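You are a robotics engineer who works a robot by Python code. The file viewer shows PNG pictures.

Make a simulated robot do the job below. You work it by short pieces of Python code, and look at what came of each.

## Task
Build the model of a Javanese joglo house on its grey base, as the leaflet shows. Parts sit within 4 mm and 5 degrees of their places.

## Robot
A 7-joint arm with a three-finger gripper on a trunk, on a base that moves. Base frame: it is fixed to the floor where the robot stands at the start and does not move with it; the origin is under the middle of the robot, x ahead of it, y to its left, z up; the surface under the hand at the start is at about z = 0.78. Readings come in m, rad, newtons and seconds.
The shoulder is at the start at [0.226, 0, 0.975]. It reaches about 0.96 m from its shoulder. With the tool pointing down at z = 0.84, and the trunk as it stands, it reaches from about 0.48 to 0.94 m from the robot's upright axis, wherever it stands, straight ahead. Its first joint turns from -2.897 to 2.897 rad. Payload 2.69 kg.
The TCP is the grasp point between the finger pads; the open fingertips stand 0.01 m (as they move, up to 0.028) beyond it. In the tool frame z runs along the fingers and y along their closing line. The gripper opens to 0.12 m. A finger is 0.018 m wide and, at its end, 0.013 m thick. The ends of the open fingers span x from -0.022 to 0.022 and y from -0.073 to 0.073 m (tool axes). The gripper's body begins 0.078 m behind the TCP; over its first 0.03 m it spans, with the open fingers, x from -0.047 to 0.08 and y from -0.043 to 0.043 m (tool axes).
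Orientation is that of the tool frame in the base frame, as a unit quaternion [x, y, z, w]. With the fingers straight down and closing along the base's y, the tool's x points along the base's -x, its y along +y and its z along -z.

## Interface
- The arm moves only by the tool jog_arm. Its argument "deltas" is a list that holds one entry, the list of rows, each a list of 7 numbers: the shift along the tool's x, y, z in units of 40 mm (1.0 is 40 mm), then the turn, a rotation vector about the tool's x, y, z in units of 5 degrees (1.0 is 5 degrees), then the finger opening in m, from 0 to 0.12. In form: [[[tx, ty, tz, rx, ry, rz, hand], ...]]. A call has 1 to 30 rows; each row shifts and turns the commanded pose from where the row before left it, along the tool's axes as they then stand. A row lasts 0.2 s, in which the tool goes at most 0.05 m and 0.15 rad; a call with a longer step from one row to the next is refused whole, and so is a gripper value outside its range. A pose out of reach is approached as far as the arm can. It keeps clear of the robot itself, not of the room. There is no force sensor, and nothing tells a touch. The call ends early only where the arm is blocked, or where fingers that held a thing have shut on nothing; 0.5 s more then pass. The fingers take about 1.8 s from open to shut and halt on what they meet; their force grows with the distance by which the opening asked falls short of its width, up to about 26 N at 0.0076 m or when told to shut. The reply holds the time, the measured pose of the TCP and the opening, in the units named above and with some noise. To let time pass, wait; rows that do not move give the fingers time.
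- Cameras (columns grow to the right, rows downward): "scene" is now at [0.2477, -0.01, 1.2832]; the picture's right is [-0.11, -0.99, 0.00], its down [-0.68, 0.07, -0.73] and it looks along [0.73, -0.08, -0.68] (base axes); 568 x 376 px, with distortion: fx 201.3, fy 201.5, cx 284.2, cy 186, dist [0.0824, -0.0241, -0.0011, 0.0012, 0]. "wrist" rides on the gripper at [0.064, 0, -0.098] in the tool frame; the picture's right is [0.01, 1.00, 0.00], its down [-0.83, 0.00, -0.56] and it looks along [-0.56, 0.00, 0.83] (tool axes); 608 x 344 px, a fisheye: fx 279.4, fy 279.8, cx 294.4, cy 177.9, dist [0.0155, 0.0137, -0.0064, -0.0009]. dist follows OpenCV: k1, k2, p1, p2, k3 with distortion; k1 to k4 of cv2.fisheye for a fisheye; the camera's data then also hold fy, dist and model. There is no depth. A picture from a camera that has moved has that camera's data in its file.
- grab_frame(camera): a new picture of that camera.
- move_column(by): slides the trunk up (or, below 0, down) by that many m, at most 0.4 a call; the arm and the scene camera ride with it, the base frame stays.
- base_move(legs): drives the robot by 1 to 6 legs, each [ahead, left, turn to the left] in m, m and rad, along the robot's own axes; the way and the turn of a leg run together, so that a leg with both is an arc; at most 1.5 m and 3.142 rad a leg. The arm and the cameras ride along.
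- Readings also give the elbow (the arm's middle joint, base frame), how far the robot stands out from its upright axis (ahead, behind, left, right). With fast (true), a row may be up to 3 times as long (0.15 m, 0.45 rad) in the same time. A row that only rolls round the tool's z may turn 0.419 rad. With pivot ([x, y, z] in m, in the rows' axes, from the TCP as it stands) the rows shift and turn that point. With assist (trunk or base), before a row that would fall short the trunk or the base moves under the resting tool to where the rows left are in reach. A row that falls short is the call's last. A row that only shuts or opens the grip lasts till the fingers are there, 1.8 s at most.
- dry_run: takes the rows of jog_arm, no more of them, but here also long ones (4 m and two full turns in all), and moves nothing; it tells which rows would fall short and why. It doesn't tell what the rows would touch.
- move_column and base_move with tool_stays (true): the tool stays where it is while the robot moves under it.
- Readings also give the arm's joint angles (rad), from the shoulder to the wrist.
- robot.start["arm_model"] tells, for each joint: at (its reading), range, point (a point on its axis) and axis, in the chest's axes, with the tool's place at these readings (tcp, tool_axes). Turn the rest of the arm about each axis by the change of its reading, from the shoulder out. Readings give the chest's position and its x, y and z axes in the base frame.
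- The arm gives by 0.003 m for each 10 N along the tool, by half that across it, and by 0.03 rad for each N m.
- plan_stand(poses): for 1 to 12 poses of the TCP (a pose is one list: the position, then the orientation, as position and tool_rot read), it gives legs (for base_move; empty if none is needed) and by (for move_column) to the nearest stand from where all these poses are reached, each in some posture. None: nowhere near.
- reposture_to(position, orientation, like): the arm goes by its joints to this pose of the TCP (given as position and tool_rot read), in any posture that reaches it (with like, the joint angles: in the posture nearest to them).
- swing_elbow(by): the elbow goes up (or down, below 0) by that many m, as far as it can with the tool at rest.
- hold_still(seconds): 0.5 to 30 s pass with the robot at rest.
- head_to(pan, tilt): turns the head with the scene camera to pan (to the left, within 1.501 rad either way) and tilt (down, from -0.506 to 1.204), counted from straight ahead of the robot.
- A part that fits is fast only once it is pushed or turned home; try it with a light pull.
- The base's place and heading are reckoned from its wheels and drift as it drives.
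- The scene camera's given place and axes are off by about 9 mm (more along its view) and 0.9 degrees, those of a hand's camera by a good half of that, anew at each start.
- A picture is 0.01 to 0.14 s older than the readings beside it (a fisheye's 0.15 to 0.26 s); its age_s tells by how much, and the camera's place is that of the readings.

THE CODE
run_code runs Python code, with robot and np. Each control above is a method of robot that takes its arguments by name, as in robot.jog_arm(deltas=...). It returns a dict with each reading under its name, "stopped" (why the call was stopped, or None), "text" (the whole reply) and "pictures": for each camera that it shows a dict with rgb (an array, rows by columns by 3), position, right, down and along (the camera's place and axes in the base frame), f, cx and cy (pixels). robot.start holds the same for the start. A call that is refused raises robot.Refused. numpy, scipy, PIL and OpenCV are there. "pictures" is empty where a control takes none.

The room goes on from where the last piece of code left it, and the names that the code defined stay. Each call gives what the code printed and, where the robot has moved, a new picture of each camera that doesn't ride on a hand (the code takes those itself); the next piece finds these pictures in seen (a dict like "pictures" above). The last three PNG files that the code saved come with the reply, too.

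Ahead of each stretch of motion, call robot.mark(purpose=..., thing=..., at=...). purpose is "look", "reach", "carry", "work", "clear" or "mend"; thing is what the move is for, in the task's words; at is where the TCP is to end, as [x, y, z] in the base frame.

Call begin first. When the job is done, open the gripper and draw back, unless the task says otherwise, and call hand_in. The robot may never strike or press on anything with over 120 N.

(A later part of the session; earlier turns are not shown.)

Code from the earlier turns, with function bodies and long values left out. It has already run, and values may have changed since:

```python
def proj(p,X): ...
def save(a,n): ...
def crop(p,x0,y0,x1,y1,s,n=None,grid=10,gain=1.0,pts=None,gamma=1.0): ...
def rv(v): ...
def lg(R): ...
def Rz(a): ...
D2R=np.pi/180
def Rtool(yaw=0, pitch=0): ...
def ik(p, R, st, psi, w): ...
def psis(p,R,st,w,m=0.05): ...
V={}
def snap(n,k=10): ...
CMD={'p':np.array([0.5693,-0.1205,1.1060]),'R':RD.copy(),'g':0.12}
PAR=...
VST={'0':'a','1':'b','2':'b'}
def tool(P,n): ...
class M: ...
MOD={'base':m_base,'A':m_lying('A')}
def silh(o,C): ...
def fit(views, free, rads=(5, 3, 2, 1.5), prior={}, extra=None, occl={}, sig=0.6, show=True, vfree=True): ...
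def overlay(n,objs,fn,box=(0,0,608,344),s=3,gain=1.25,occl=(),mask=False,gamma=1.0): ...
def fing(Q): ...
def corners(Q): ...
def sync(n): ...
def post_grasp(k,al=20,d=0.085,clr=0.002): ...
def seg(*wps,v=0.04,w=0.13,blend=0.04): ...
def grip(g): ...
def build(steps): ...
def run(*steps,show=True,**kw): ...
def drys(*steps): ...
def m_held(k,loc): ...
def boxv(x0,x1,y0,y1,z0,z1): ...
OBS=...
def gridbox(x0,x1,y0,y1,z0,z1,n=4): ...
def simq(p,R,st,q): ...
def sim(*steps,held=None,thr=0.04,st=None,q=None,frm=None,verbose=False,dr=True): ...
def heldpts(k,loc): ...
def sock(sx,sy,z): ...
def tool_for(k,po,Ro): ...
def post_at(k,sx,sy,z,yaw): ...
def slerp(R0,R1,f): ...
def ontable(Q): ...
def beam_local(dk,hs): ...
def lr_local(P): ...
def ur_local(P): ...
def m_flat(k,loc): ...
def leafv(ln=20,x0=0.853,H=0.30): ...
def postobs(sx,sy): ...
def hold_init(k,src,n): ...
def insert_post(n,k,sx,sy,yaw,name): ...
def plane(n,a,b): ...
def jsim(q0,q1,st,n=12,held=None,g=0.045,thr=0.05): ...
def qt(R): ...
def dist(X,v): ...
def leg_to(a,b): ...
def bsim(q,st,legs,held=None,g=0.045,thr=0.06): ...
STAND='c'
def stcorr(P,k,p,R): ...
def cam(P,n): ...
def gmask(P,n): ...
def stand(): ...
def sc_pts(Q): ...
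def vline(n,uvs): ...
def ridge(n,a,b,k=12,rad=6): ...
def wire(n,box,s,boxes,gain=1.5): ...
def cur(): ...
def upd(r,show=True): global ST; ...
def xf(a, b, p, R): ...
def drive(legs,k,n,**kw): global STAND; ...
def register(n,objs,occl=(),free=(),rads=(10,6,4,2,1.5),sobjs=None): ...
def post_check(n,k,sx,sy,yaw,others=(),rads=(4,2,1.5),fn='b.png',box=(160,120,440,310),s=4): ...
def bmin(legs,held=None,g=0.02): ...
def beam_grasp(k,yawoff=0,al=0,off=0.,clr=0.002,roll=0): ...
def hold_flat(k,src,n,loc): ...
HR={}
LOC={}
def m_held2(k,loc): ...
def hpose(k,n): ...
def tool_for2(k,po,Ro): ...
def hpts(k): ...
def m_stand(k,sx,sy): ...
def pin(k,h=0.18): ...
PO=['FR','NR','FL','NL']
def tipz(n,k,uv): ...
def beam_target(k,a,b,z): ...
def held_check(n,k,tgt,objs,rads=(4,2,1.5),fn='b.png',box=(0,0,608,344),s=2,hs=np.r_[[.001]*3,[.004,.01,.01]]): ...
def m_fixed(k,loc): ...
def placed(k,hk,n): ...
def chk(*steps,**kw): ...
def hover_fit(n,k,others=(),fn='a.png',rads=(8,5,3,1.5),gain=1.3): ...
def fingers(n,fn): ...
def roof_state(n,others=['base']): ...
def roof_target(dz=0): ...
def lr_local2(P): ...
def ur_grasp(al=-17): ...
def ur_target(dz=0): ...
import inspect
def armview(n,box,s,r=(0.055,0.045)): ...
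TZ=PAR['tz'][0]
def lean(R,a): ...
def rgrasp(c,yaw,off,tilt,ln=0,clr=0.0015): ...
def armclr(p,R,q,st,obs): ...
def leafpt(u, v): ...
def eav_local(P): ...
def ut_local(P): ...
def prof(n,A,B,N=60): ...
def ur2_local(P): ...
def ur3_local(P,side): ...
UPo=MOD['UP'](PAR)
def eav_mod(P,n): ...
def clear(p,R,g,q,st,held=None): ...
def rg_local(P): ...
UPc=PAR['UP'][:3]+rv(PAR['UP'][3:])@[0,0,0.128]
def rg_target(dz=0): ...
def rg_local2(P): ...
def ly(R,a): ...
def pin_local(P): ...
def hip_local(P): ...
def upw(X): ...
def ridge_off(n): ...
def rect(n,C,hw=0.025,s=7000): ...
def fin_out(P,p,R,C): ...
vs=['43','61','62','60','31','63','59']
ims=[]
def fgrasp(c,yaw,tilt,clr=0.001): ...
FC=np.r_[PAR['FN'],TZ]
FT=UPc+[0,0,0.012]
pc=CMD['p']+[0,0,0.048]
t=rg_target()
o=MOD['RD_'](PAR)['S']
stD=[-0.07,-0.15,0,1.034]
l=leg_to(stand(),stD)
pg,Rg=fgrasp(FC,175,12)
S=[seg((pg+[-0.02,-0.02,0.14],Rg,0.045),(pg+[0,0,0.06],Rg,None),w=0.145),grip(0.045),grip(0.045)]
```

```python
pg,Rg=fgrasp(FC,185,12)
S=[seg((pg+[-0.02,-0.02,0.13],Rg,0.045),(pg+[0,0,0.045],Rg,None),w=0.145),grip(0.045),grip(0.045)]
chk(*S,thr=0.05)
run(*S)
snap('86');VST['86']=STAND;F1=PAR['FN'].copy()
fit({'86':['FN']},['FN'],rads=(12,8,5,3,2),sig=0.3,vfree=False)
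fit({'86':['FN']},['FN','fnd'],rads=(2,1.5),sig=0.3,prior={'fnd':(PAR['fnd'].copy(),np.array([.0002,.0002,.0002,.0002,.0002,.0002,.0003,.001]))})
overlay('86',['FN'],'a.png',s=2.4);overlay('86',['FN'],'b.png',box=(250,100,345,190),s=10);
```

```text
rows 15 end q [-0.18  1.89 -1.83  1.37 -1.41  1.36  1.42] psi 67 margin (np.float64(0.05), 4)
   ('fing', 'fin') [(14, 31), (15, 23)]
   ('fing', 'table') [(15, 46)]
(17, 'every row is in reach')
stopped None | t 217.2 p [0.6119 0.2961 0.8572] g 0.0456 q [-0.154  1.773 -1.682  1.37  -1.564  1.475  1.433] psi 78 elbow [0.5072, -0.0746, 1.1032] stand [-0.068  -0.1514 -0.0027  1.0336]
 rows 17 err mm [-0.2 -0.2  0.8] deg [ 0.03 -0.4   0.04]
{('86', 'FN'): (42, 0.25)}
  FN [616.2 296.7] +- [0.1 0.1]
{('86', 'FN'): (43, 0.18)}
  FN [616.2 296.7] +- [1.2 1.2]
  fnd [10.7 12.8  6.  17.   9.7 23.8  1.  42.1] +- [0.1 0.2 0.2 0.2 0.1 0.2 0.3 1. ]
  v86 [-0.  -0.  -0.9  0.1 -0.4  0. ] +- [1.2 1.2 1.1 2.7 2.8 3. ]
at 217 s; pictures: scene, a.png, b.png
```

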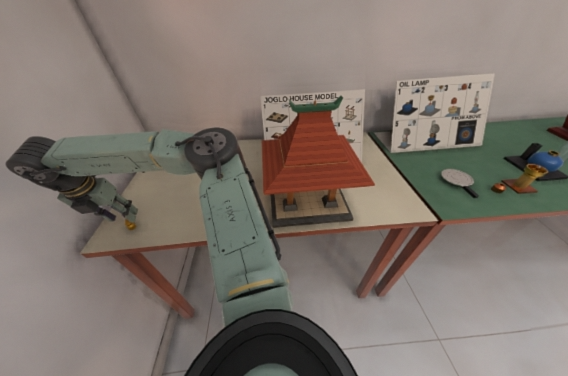

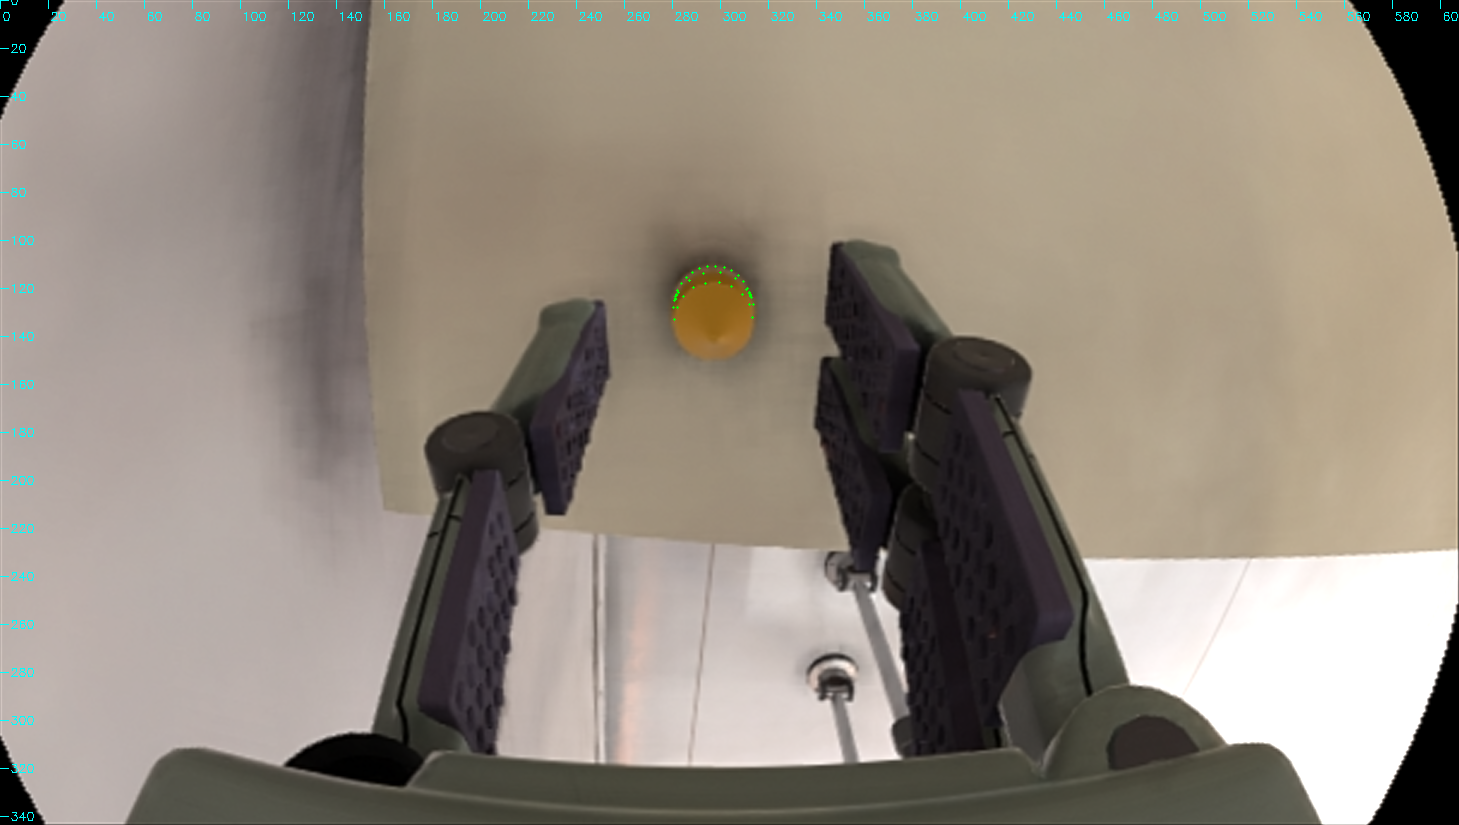

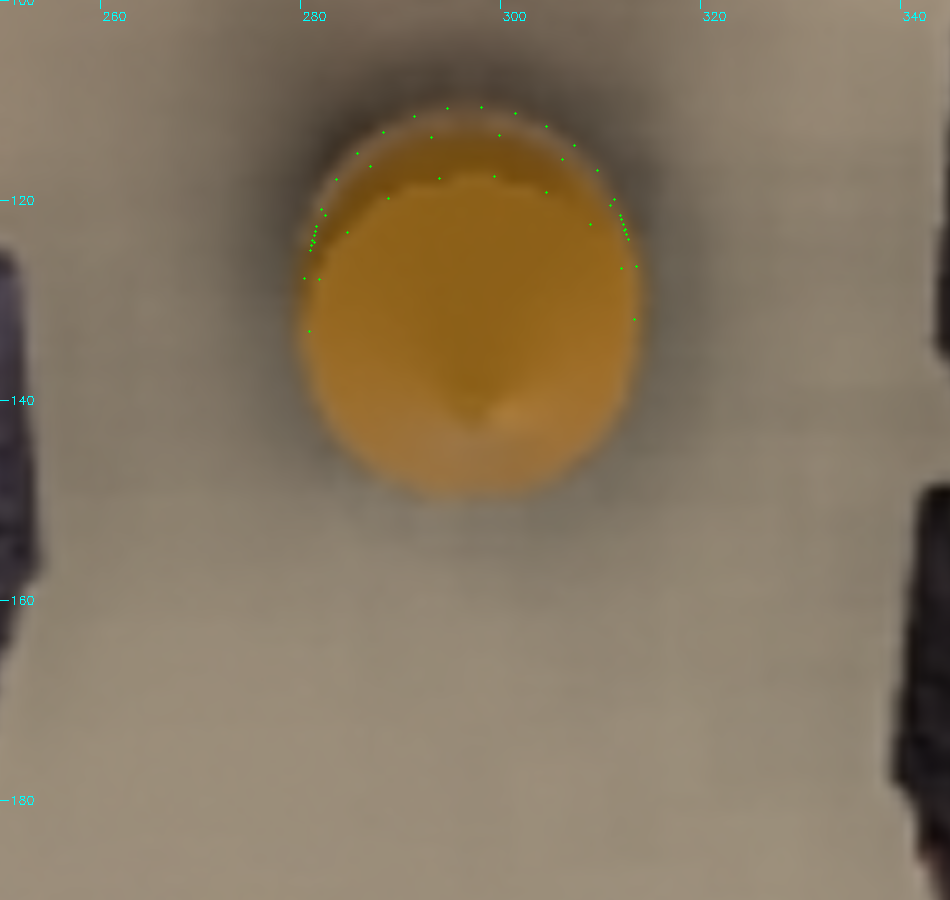

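```python
src=inspect.getsource(fin_out).replace('arc(r2,z2,az+np.linspace(-1.5,1.5,10))','arc(r2,z2,az+np.arange(32)*np.pi/16)');exec(src)
sync('86');FC=np.r_[PAR['FN'],TZ];pg,Rg=fgrasp(FC,185,12,0.0015)
run(seg((pg,Rg,0.034),v=0.02),grip(0.034))
snap('87');VST['87']=STAND
fit({'87':['FN']},['FN'],rads=(6,4,2),sig=0.3,vfree=False)
fit({'86':['FN'],'87':['FN'],**{n:['FN'] for n in['43','61','62','60','31','63','59']}},['FN','fnd'],rads=(2,1.5),sig=0.3,prior={'fnd':(PAR['fnd'].copy(),np.array([.0005,.0005,.0002,.0002,.0005,.0005,.0003,.001]))})
print(tool(PAR,'87')[0],fgrasp(np.r_[PAR['FN'],TZ],185,12,0.0015)[0])
overlay('87',['FN'],'b.png',box=(235,90,365,200),s=9,gain=1.5);
```

```text
stopped None | t 218.4 p [0.6127 0.2969 0.8133] g 0.0355 q [-0.157  1.716 -1.726  1.374 -1.604  1.421  1.449] psi 78 elbow [0.5122, -0.0737, 1.0804] stand [-0.0678 -0.1509 -0.0028  1.034 ]
 rows 5 err mm [1.6 0.6 1.4] deg [ 0.02  0.17 -0.19]
{('87', 'FN'): (65, 0.51)}
  FN [617.2 297. ] +- [0. 0.]
{('86', 'FN'): (63, 0.14), ('87', 'FN'): (65, 0.2), ('43', 'FN'): (58, 0.11), ('61', 'FN'): (66, 0.13), ('62', 'FN'): (66, 0.12), ('60', 'FN'): (67, 0.12), ('31', 'FN'): (67, 0.13), ('63', 'FN'): (67, 0.1), ('59', 'FN'): (67, 0.13)}
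  FN [616.7 297.3] +- [0.5 0.5]
  fnd [10.7 12.8  6.  17.   9.7 24.   0.9 41.7] +- [0.  0.1 0.2 0.2 0.  0.1 0.3 0.5]
  v86 [ 0.2  0.4 -2.8  1.1 -0.9  0. ] +- [0.5 0.6 0.6 2.4 2.6 3. ]
  v87 [-1.1  0.3 -3.1 -0.3  0.1  0. ] +- [0.5 0.5 0.4 2.2 2.4 3. ]
  v43 [-0.1  0.6  1.1 -1.   1.2 -0.6] +- [0.8 0.7 0.6 2.7 2.7 2.8]
  v61 [-0.3  0.5  0.6  1.2 -0.1  0.1] +- [0.8 0.8 0.7 2.5 2.6 2.5]
  v62 [ 0.1  0.1  0.6  0.6  0.1 -0.3] +- [0.8 0.8 0.7 2.5 2.6 2.5]
  v60 [ 0.6 -0.1  0.2  0.7 -0.7 -0.8] +- [0.8 0.8 0.7 2.5 2.6 2.5]
  v31 [-0.4 -0.7  0.1  0.3  1.   0.8] +- [0.8 0.8 0.9 2.5 2.6 2.7]
  v63 [ 0.8 -1.1 -0.7 -0.9 -1.6 -0.4] +- [0.8 0.9 0.8 2.5 2.7 2.5]
  v59 [ 0.3 -0.   0.7  1.3 -0.1 -0.5] +- [0.8 0.9 0.8 2.5 2.6 2.5]
[0.6115 0.2971 0.81  ] [0.6116 0.2969 0.8119]
at 218 s; pictures: scene, b.png
```

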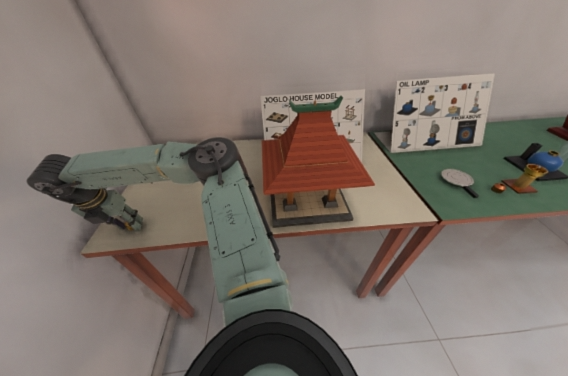

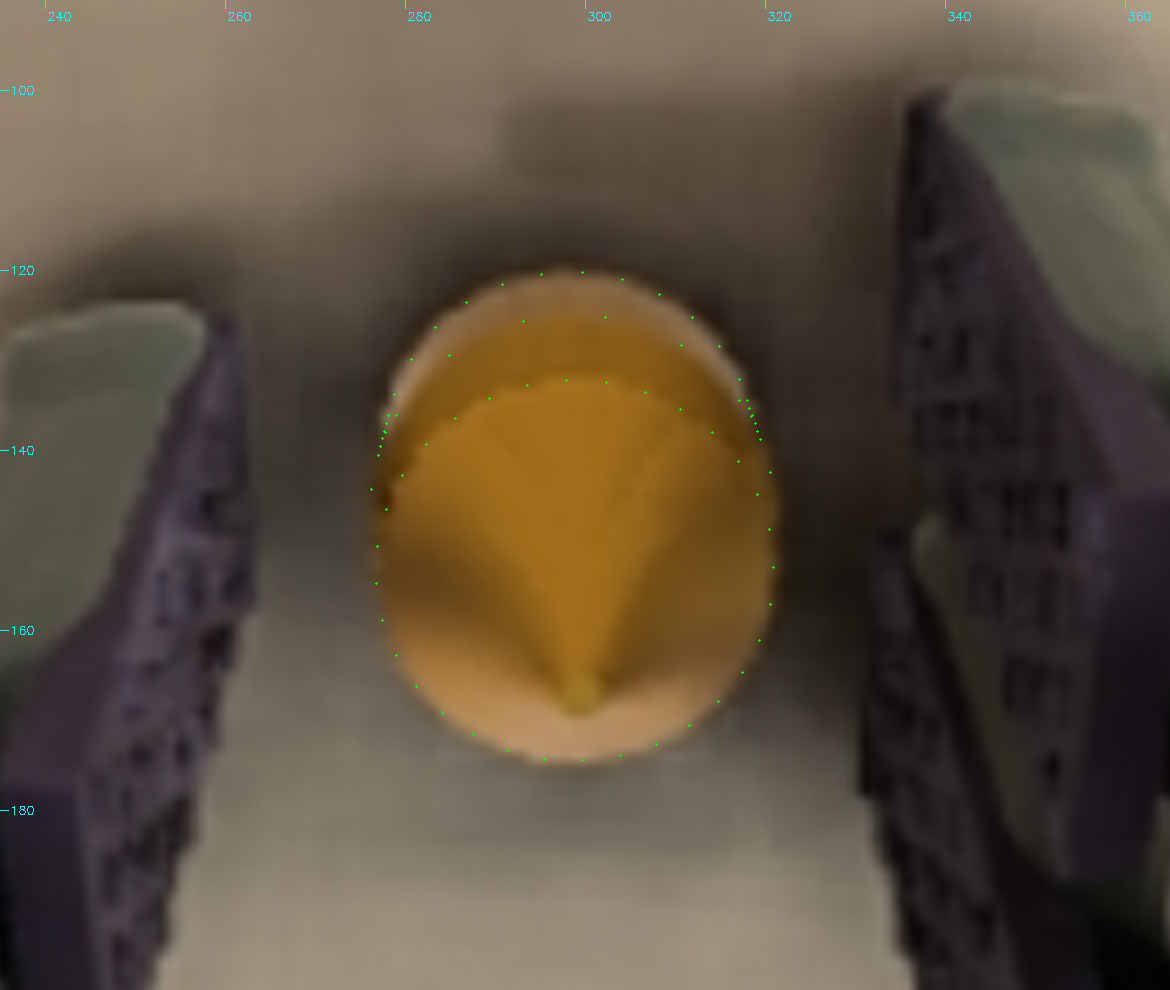

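```python
PAR['fnd']=np.array([0.011,0.013,0.006,0.017,0.010,0.024,0.001,0.042]);fnd0=PAR['fnd'].copy()
exec(src.replace('    return m.out','    arc(r3,z3,az+np.linspace(1.3,4.98,9))\n    return m.out'))
PAR['v86']=np.zeros(6);PAR['v87']=np.zeros(6)
fit({'86':['FN'],'87':['FN']},['FN','fnd'],rads=(2,1.5,1.2),sig=0.3,prior={'fnd':(fnd0,np.array([.0002,.0003,.0002,.0002,.0002,.0003,.0003,.0007]))})
sync('87');FC=np.r_[PAR['FN'],TZ];pg,Rg=fgrasp(FC,185,12,0.0015);print(CMD['p'],pg)
run(seg((pg,None,0.03)),grip(0.0),grip(0.0))
snap('88');VST['88']=STAND
p_,R_=tool(PAR,'88');PAR['hFN']=np.r_[R_.T@(FC-p_),0,0,0];HR['hFN']=R_.T
def m_hfn(P,n):
    p,R=tool(P,n[1:] if n[0]=='s' else n);return fin_out(P,p+R@P['hFN'][:3],R@rv(P['hFN'][3:])@HR['hFN'],cam(PAR,n)['position'])
MOD['hFN']=m_hfn;hF0=PAR['hFN'].copy();print(hF0*1000)
fit({'88':['hFN']},['hFN'],rads=(4,3,2,1.5,1.2),sig=0.3,vfree=False,prior={'hFN':(hF0,np.r_[.002,.002,.0007,.05,.05,.005])})
save(np.concatenate([overlay(n,[k],None,box=(250,95,350,195),s=8,gain=1.5) for n,k in(('87','FN'),('88','hFN'))],1),'a.png')
```

```text
{('86', 'FN'): (71, 0.13), ('87', 'FN'): (74, 0.15)}
  FN [616.4 296.9] +- [0.9 0.9]
  fnd [11.  13.2  6.  17.  10.  23.9  1.1 41.4] +- [0.1 0.3 0.2 0.2 0.1 0.2 0.1 0.4]
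  v86 [ 0.6  0.   0.7  1.1 -2.3 -0. ] +- [0.9 0.9 0.9 2.  2.4 3. ]
  v87 [-0.6 -0.  -0.3 -0.9  1.3 -0. ] +- [0.9 0.9 0.7 1.8 2.5 3. ]
[0.6121 0.2968 0.8127] [0.6113 0.2965 0.8119]
stopped None | t 219.5 p [0.6127 0.2958 0.8106] g 0.0208 q [-0.155  1.716 -1.726  1.377 -1.606  1.419  1.452] psi 78 elbow [0.511, -0.0745, 1.0781] stand [-0.0678 -0.1509 -0.0028  1.034 ]
 rows 3 err mm [ 1.4 -0.7 -1.3] deg [ 0.08 -0.05 -0.03]
[-3.0275 -0.4977 32.6956  0.      0.      0.    ]
{('88', 'hFN'): (39, 0.12)}
  hFN [-2.6  0.2 33.5  2.9  6.1  0. ] +- [0.1 0.1 0.3 3.1 2.8 5. ]
at 220 s; pictures: scene, a.png
```

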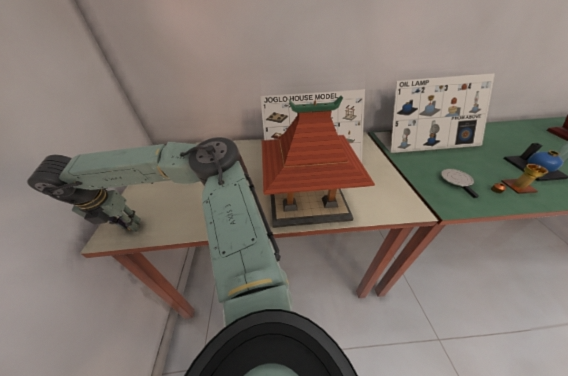

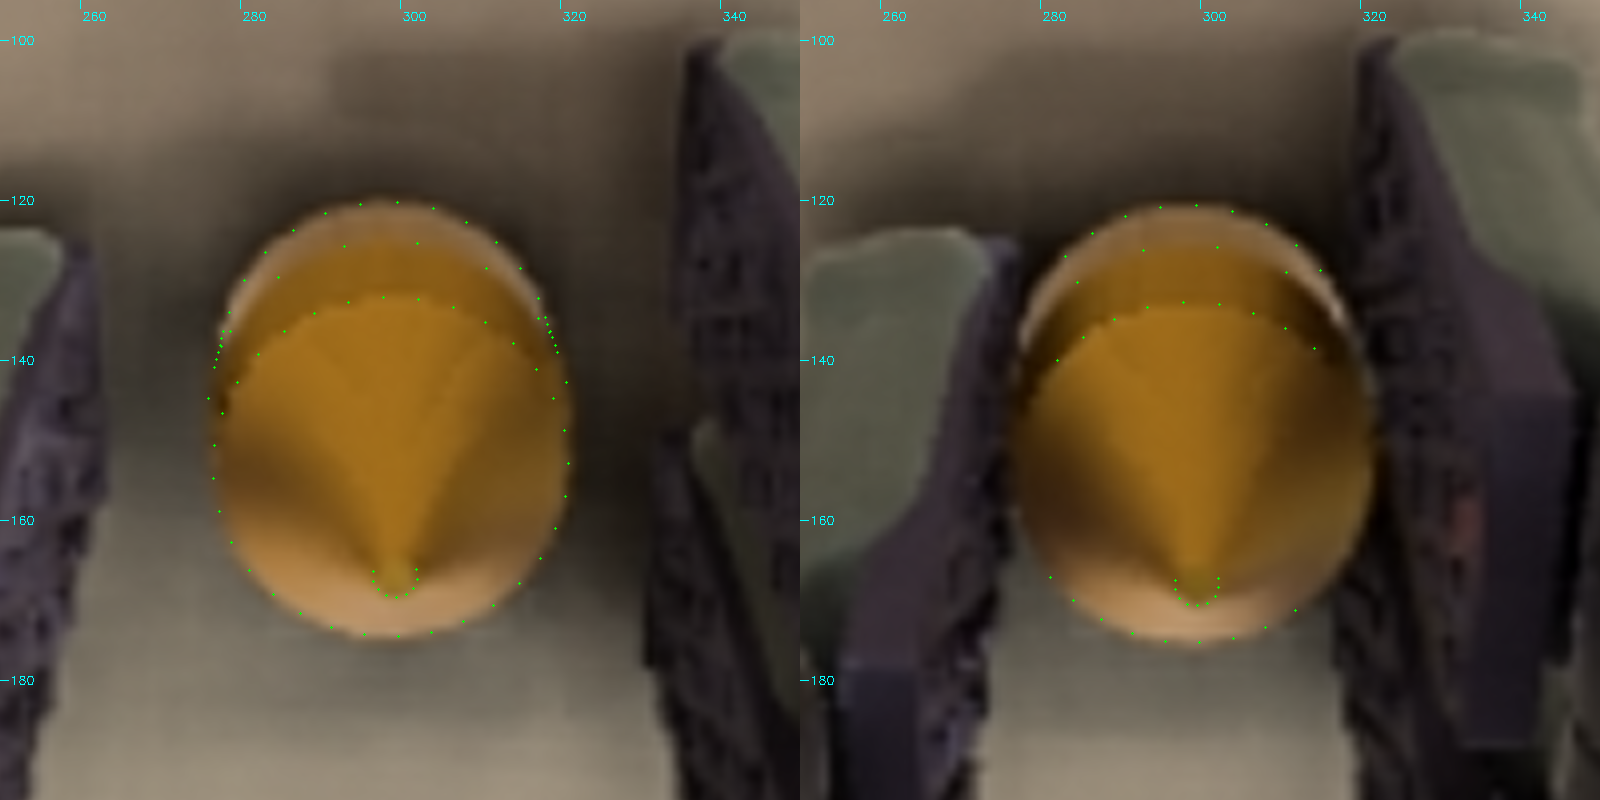

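```python
FT=PAR['RD_'][:3]+[0,0,0.012];FYAW=10*D2R
def fn_target(dz=0): return FT+[0,0,dz],Rz(FYAW)
pf,Rf=tool_for2('hFN',*fn_target());print(pf)
HP=np.concatenate(fin_out(PAR,PAR['hFN'][:3],rv(PAR['hFN'][3:])@HR['hFN'],np.array([.064,0,-.098]))['S'])
S=[seg((pg+[0,-0.005,0.06],None,None),([0.61,0.02,1.10],Rtool(195,-17),None),([0.615,-0.26,1.185],Rtool(195,-16),None),(pf+[0,0,0.021],Rf,None),blend=0.05),grip(0.0),grip(0.0)]
chk(*S,thr=0.04,held=HP,verbose=True)
robot.mark(purpose='carry',thing='finial',at=pf.tolist())
run(*S)
def fin_off(n,rads=(4,2,1.5)):
    snap(n);VST[n]=STAND
    fit({n:['hFN']},['hFN'],rads=(3,2,1.5,1.2),sig=0.3,vfree=False,prior={'hFN':(PAR['hFN'].copy(),np.r_[.001,.001,.0003,.03,.03,.002])})
    k='st'+STAND
    fit({n:['EAV','HIP','RD_']},[k],rads=rads,sig=0.3,occl={n:['hFN']},prior={k:(PAR[k].copy(),np.array([.005,.005,.01]))})
    fit({n:['RD_']},[],rads=(1.5,),sig=0.3,occl={n:['hFN']},show=False) if False else None
    p,R=hpose('hFN',n);t=fn_target();print('part-target mm',((p-t[0])*1000).round(1),'deg',(lg(R@t[1].T)/D2R).round(2))
    overlay(n,['RD_','hFN','HIP','EAV'],'a.png',box=(150,20,450,260),s=5,gain=1.5)
    overlay('s'+n,['RD_','hFN'],'b.png',box=(275,60,355,125),s=12,gain=1.5)
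fin_off('89',(10,6,4,2,1.5))
```

```text
[ 0.6775 -0.2912  1.1598]
1 [0.6113 0.2952 0.827 ] [-0.15  1.74 -1.71  1.38 -1.59  1.44  1.45] 78
2 [0.6113 0.2913 0.8567] [-0.14  1.77 -1.68  1.38 -1.56  1.48  1.43] 78
3 [0.6112 0.2732 0.8869] [-0.08  1.82 -1.64  1.44 -1.53  1.51  1.42] 78
4 [0.6111 0.2442 0.9116] [ 0.01  1.85 -1.59  1.52 -1.51  1.53  1.4 ] 78
5 [0.6109 0.215  0.9361] [ 0.09  1.89 -1.54  1.6  -1.48  1.54  1.38] 78
6 [0.6108 0.1859 0.9606] [ 0.18  1.92 -1.49  1.66 -1.45  1.56  1.34] 78
7 [0.6106 0.1567 0.9851] [ 0.27  1.95 -1.43  1.71 -1.41  1.58  1.3 ] 78
8 [0.6105 0.1275 1.0097] [ 0.36  1.98 -1.38  1.75 -1.38  1.59  1.24] 78
9 [0.6104 0.0983 1.0342] [ 0.44  1.99 -1.3   1.77 -1.36  1.63  1.19] 80
10 [0.6102 0.0692 1.0587] [ 0.52  1.99 -1.22  1.79 -1.33  1.67  1.13] 82
11 [0.6102 0.0394 1.0822] [ 0.59  1.99 -1.16  1.79 -1.31  1.71  1.06] 84
12 [0.6104 0.0071 1.1009] [ 0.67  1.99 -1.1   1.79 -1.29  1.74  0.99] 86
13 [ 0.6109 -0.028   1.1146] [ 0.75  1.98 -1.05  1.8  -1.27  1.77  0.93] 88
14 [ 0.6115 -0.0644  1.1256] [ 0.83  1.98 -1.01  1.79 -1.25  1.79  0.85] 90
15 [ 0.6122 -0.1009  1.1367] [ 0.91  1.97 -0.98  1.77 -1.23  1.81  0.78] 92
16 [ 0.6128 -0.1373  1.1478] [ 0.96  1.94 -0.94  1.75 -1.24  1.86  0.7 ] 96
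17 [ 0.6135 -0.1738  1.1588] [ 1.03  1.94 -0.91  1.71 -1.23  1.89  0.61] 98
18 [ 0.6141 -0.2103  1.1699] [ 1.08  1.94 -0.9   1.66 -1.23  1.91  0.52] 100
19 [ 0.6176 -0.2451  1.1799] [ 1.11  1.94 -0.89  1.59 -1.24  1.94  0.43] 102
20 [ 0.6374 -0.2704  1.1833] [ 1.11  1.98 -0.95  1.47 -1.24  1.94  0.32] 100
21 [ 0.6639 -0.2844  1.1817] [ 1.05  2.   -1.03  1.33 -1.27  1.95  0.23] 98
22 [ 0.6775 -0.2912  1.1808] [ 1.02  2.03 -1.08  1.26 -1.26  1.94  0.18] 96
rows 22 end q [ 1.02  2.03 -1.08  1.26 -1.26  1.94  0.18] psi 96 margin (np.float64(0.06), 21)
   ('fing', 'table') [(1, 18)]
   ('held', 'table') [(1, 16)]
   ('fing', 'fin') [(1, 1), (2, 12), (3, 39)]
   ('held', 'fin') [(1, -2), (2, 5), (3, 35)]
   ('fing', 'RGb') [(18, 37), (19, 39), (20, 36), (21, 28), (22, 24)]
   ('fing', 'RGh1') [(18, 25), (19, 38), (20, 37), (21, 35), (22, 39)]
   ('held', 'UPb') [(20, 38), (21, 33), (22, 32)]
   ('held', 'RGb') [(20, 30), (21, 22), (22, 21)]
   ('held', 'RGh1') [(20, 38), (21, 39)]
   ('fing', 'RGp') [(20, 25), (21, 18), (22, 16)]
   ('held', 'RGp') [(20, 32), (21, 10), (22, 11)]
   ('fing', 'UPb') [(21, 38), (22, 35)]
   ('fing', 'RGh0') [(22, 33)]
(24, 'every row is in reach')
stopped None | t 224.4 p [ 0.6798 -0.2918  1.1806] g 0.0208 q [ 0.995  1.995 -1.045  1.257 -1.309  1.969  0.19 ] psi 99 elbow [0.3514, -0.4128, 1.1983] stand [-0.068  -0.1521 -0.0028  1.0347]
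 rows 24 err mm [ 2.3 -0.6 -0.2] deg [ 0.07  0.02 -0.04]
{('89', 'hFN'): (38, 0.11)}
  hFN [-2.6  0.2 33.5  2.6  5.8  0. ] +- [0.1 0.1 0.2 3.3 2.7 2. ]
{('89', 'EAV'): (65, 0.12), ('89', 'HIP'): (43, 0.17), ('89', 'RD_'): (81, 0.2)}
  stk [ 1.  15.2 30. ] +- [1.2 1.2 2.9]
  v89 [-0.1 -0.   0.3  5.7  2.8 -0.1] +- [1.2 1.2 0.1 0.4 0.4 2.9]
part-target mm [ 0.3 -0.7 20.7] deg [ 0.4   0.18 -0.13]
at 224 s; pictures: scene, a.png, b.png
```

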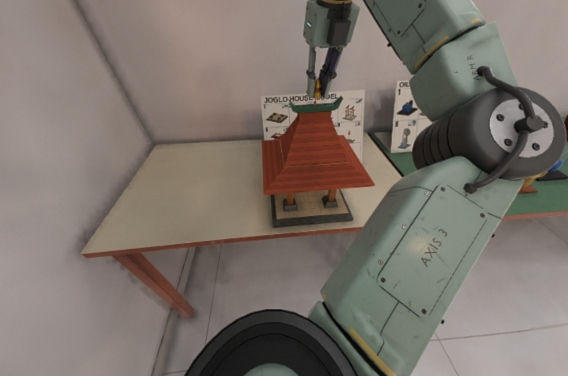

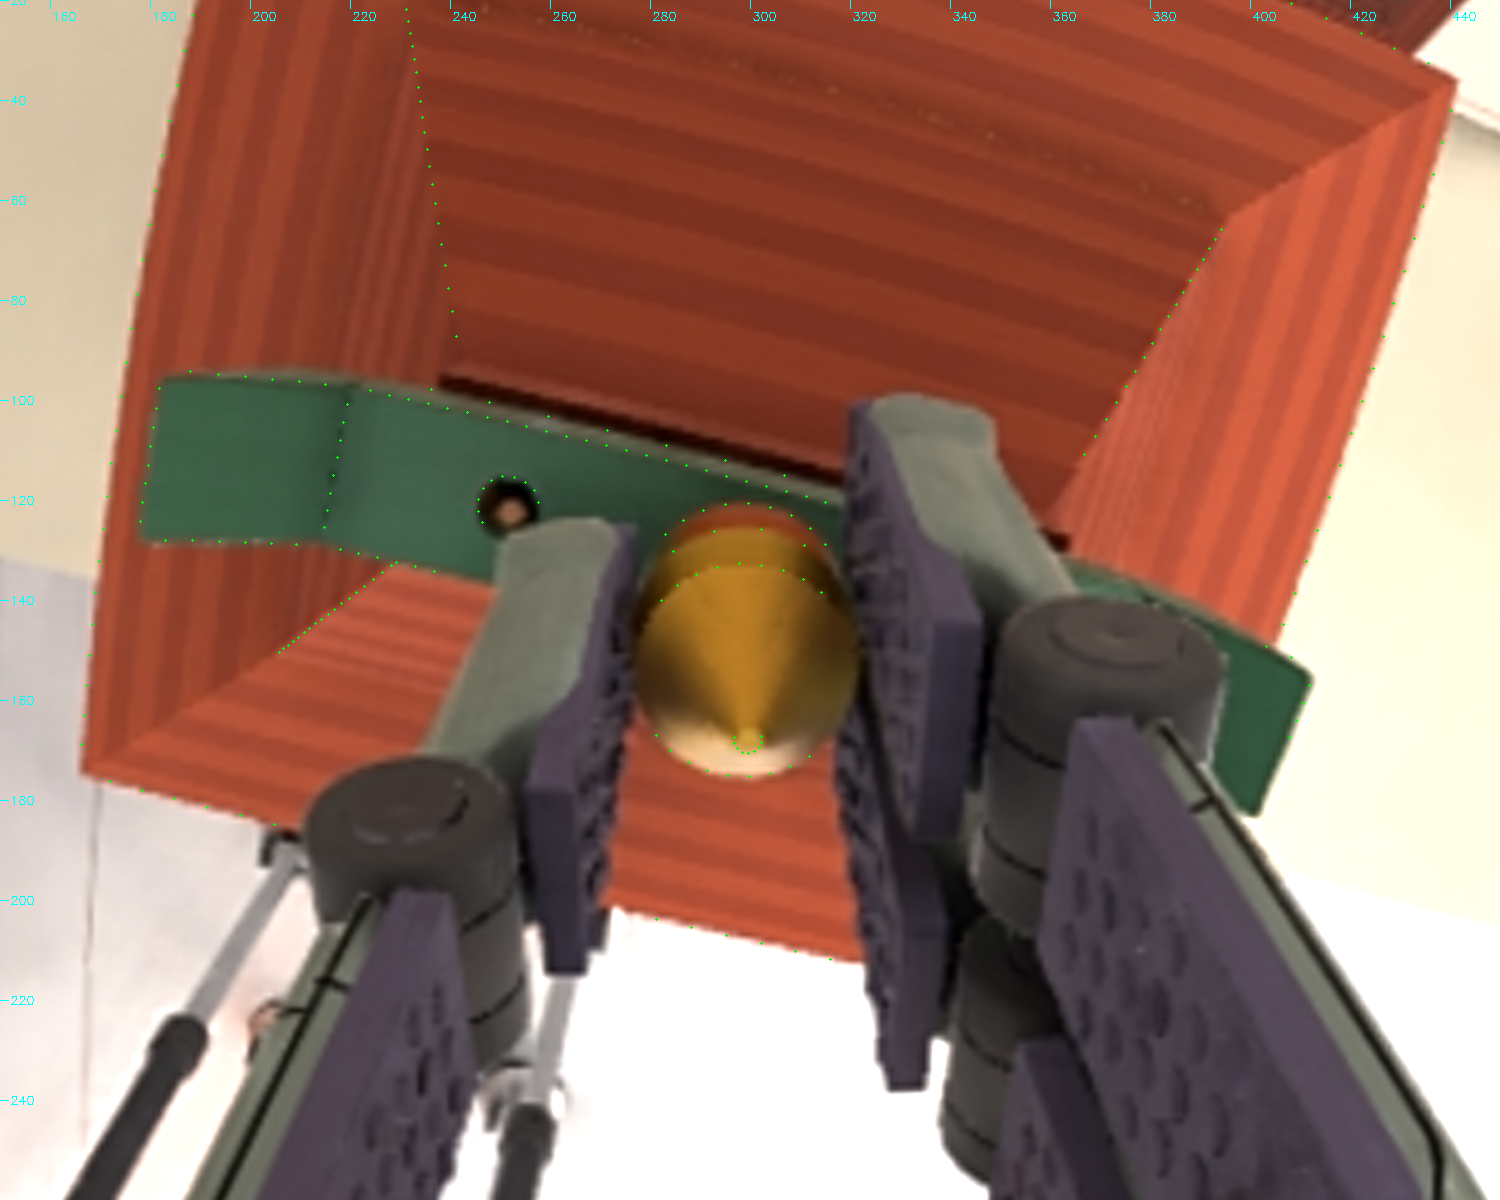

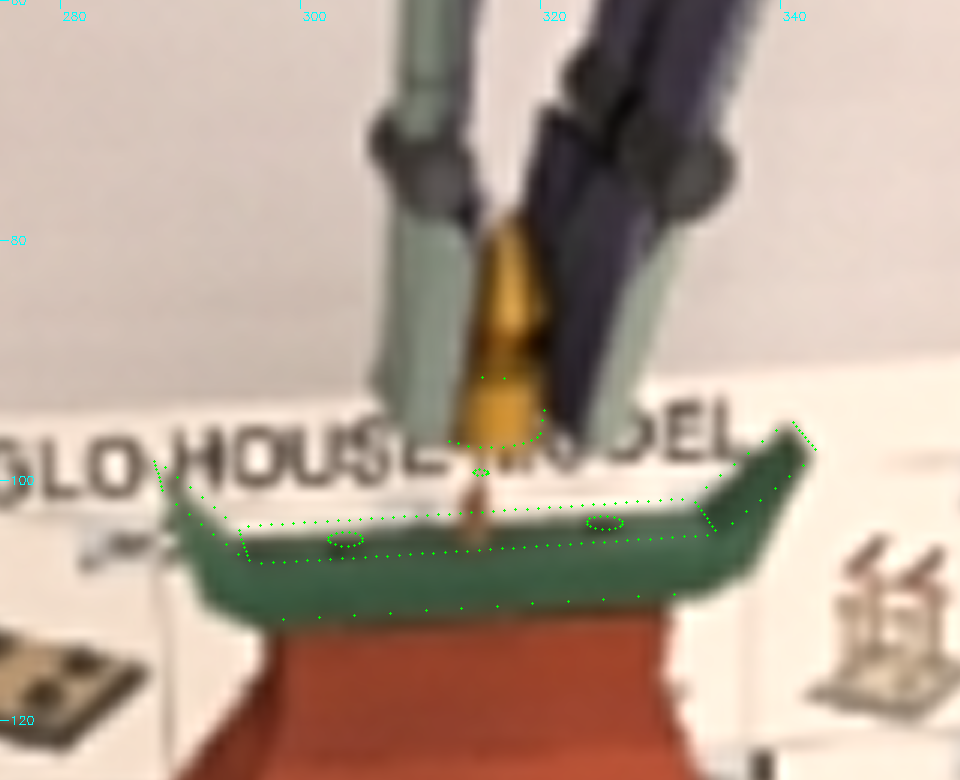

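```python
sync('89');p1,R1=tool_for2('hFN',*fn_target(0.0135))
run(seg((p1,R1,None),v=0.008),grip(0.0))
fin_off('90')
```

```text
stopped None | t 225.4 p [ 0.6766 -0.2917  1.1735] g 0.0208 q [ 1.002  1.986 -1.049  1.279 -1.314  1.962  0.19 ] psi 99 elbow [0.3488, -0.4116, 1.193] stand [-0.0694 -0.1513 -0.0045  1.0347]
 rows 4 err mm [-0.9 -0.5  0.2] deg [-0.46  0.06  0.28]
{('90', 'hFN'): (40, 0.11)}
  hFN [-2.7  0.2 33.6  3.7  4.3  0. ] +- [0.1 0.1 0.2 3.  2.6 2. ]
{('90', 'EAV'): (65, 0.11), ('90', 'HIP'): (48, 0.2), ('90', 'RD_'): (79, 0.25)}
  stk [ 2.  16.1 29.8] +- [1.2 1.2 2.9]
  v90 [ 0.1  0.   1.2  1.3 -0.7 -0. ] +- [1.2 1.2 0.1 0.4 0.4 2.9]
part-target mm [ 0.5  0.1 14.8] deg [-0.31  0.09  0.28]
at 225 s; pictures: scene, a.png, b.png
```

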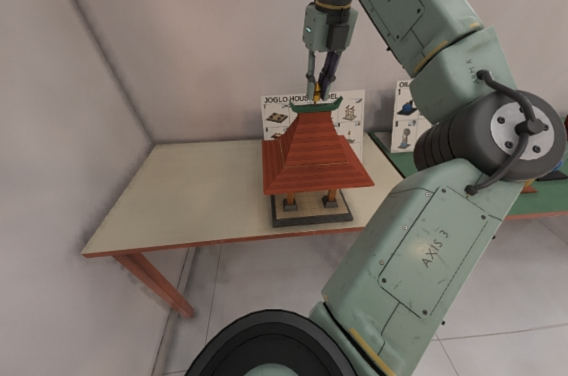

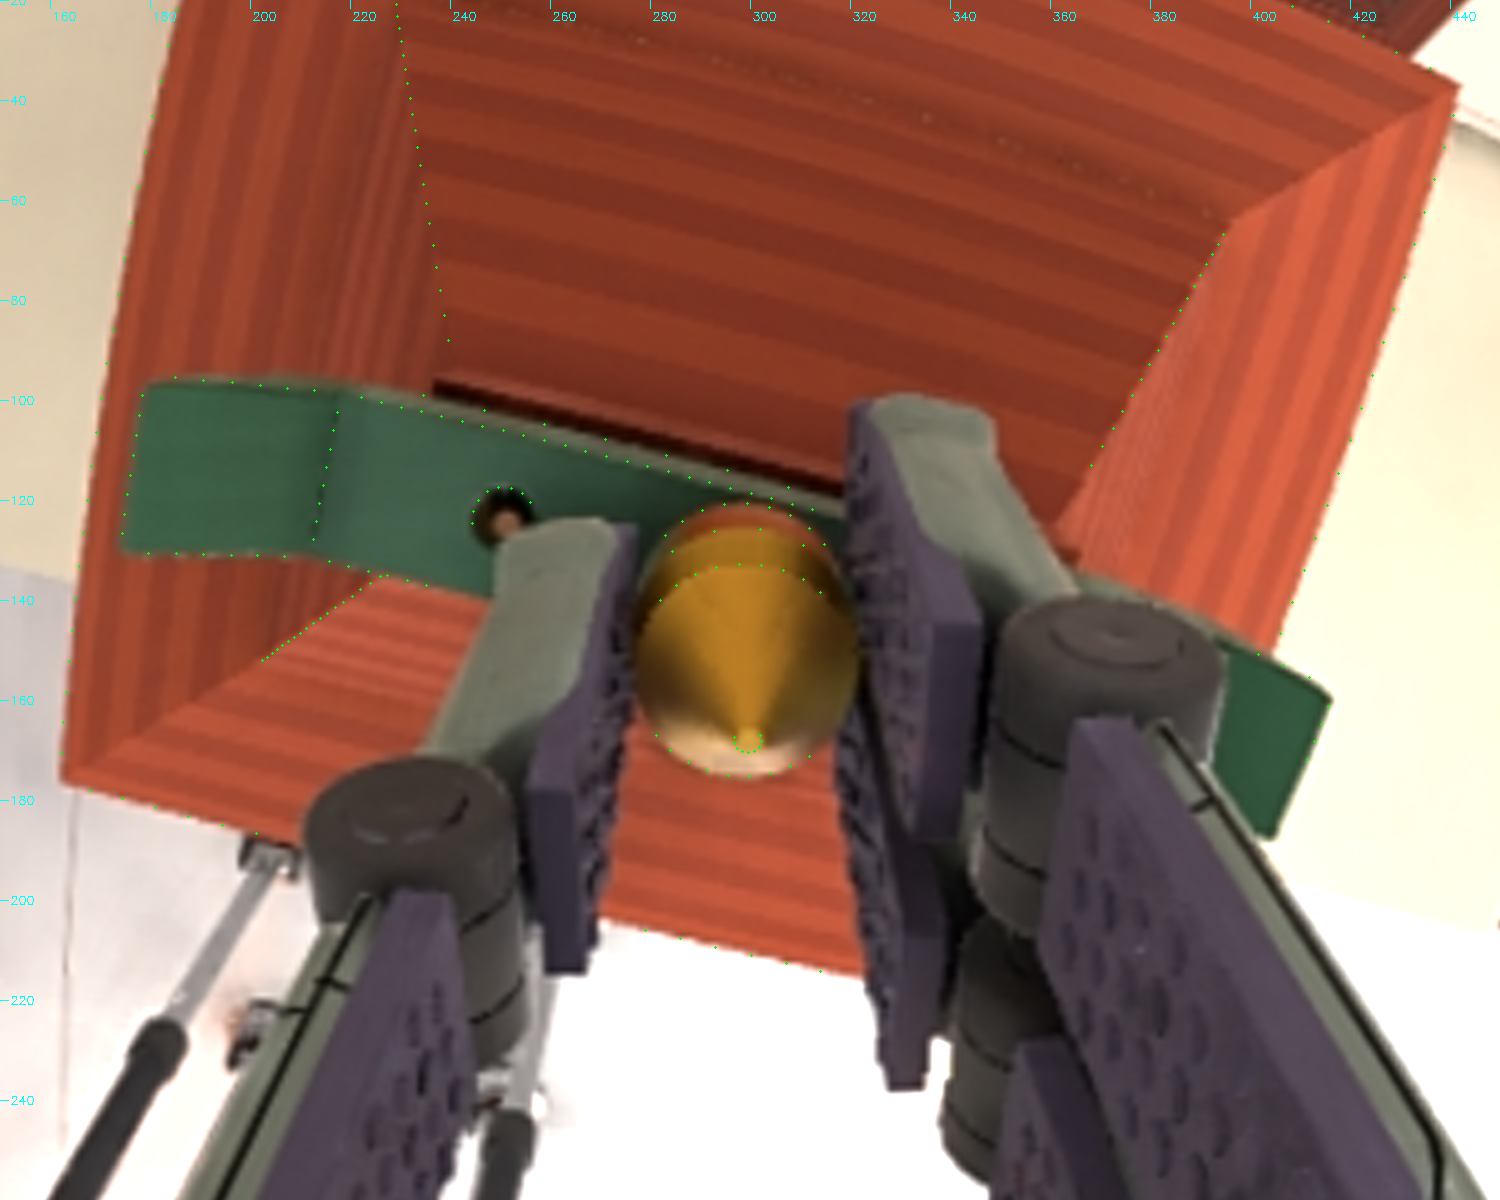

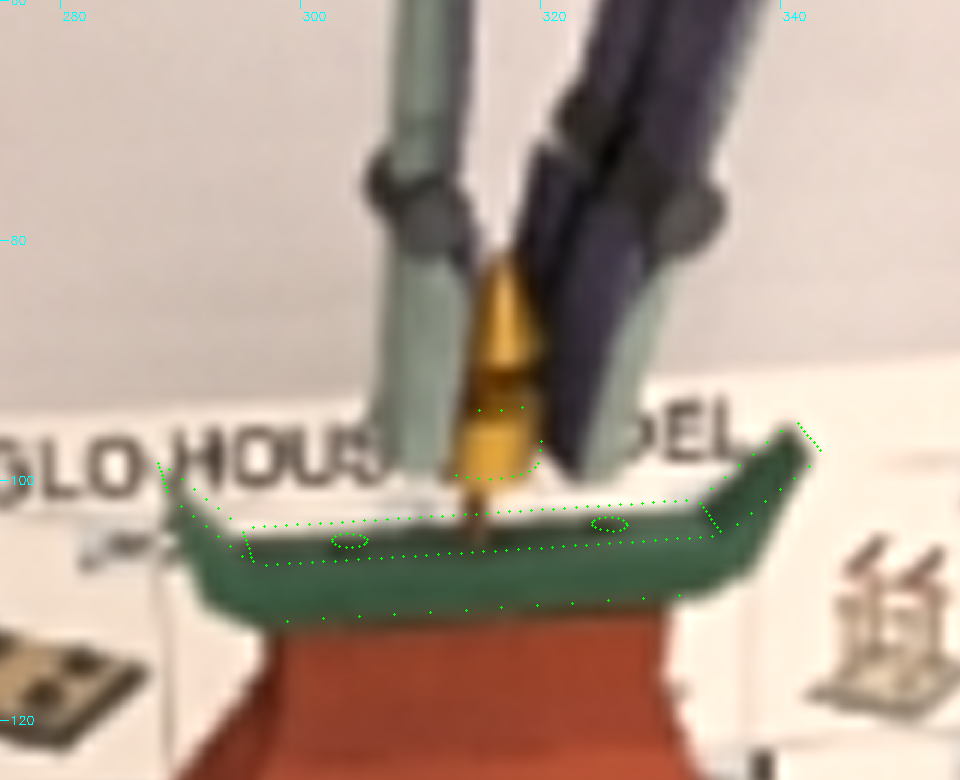

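```python
sync('90');p1=CMD['p']+[-0.0003,0,-0.0163]
run(seg((p1,None,None),v=0.006),grip(0.0))
fin_off('91')
crop(V['s91'],285,70,345,120,16,'c.png',gain=1.4);
```

```text
stopped None | t 226.6 p [ 0.6782 -0.2903  1.1605] g 0.0208 q [ 1.019  1.96  -1.054  1.326 -1.319  1.939  0.206] psi 99 elbow [0.347, -0.4182, 1.1883] stand [-0.0687 -0.1503 -0.0047  1.0349]
 rows 6 err mm [0.5 0.6 2.1] deg [ 0.27 -0.22  0.03]
{('91', 'hFN'): (38, 0.16)}
  hFN [-2.7  0.1 33.7  7.9  6.8  0. ] +- [0.1 0.1 0.2 3.2 3.  2. ]
{('91', 'EAV'): (64, 0.1), ('91', 'HIP'): (47, 0.21), ('91', 'RD_'): (75, 0.23)}
  stk [ 1.5 15.4 29. ] +- [1.2 1.2 2.9]
  v91 [-0.  -0.   0.1 -1.   0.2 -0.1] +- [1.2 1.2 0.1 0.4 0.4 2.9]
part-target mm [ 0.4 -0.1  0. ] deg [ 0.07 -0.19  0.33]
at 227 s; pictures: scene, a.png, b.png, c.png
```

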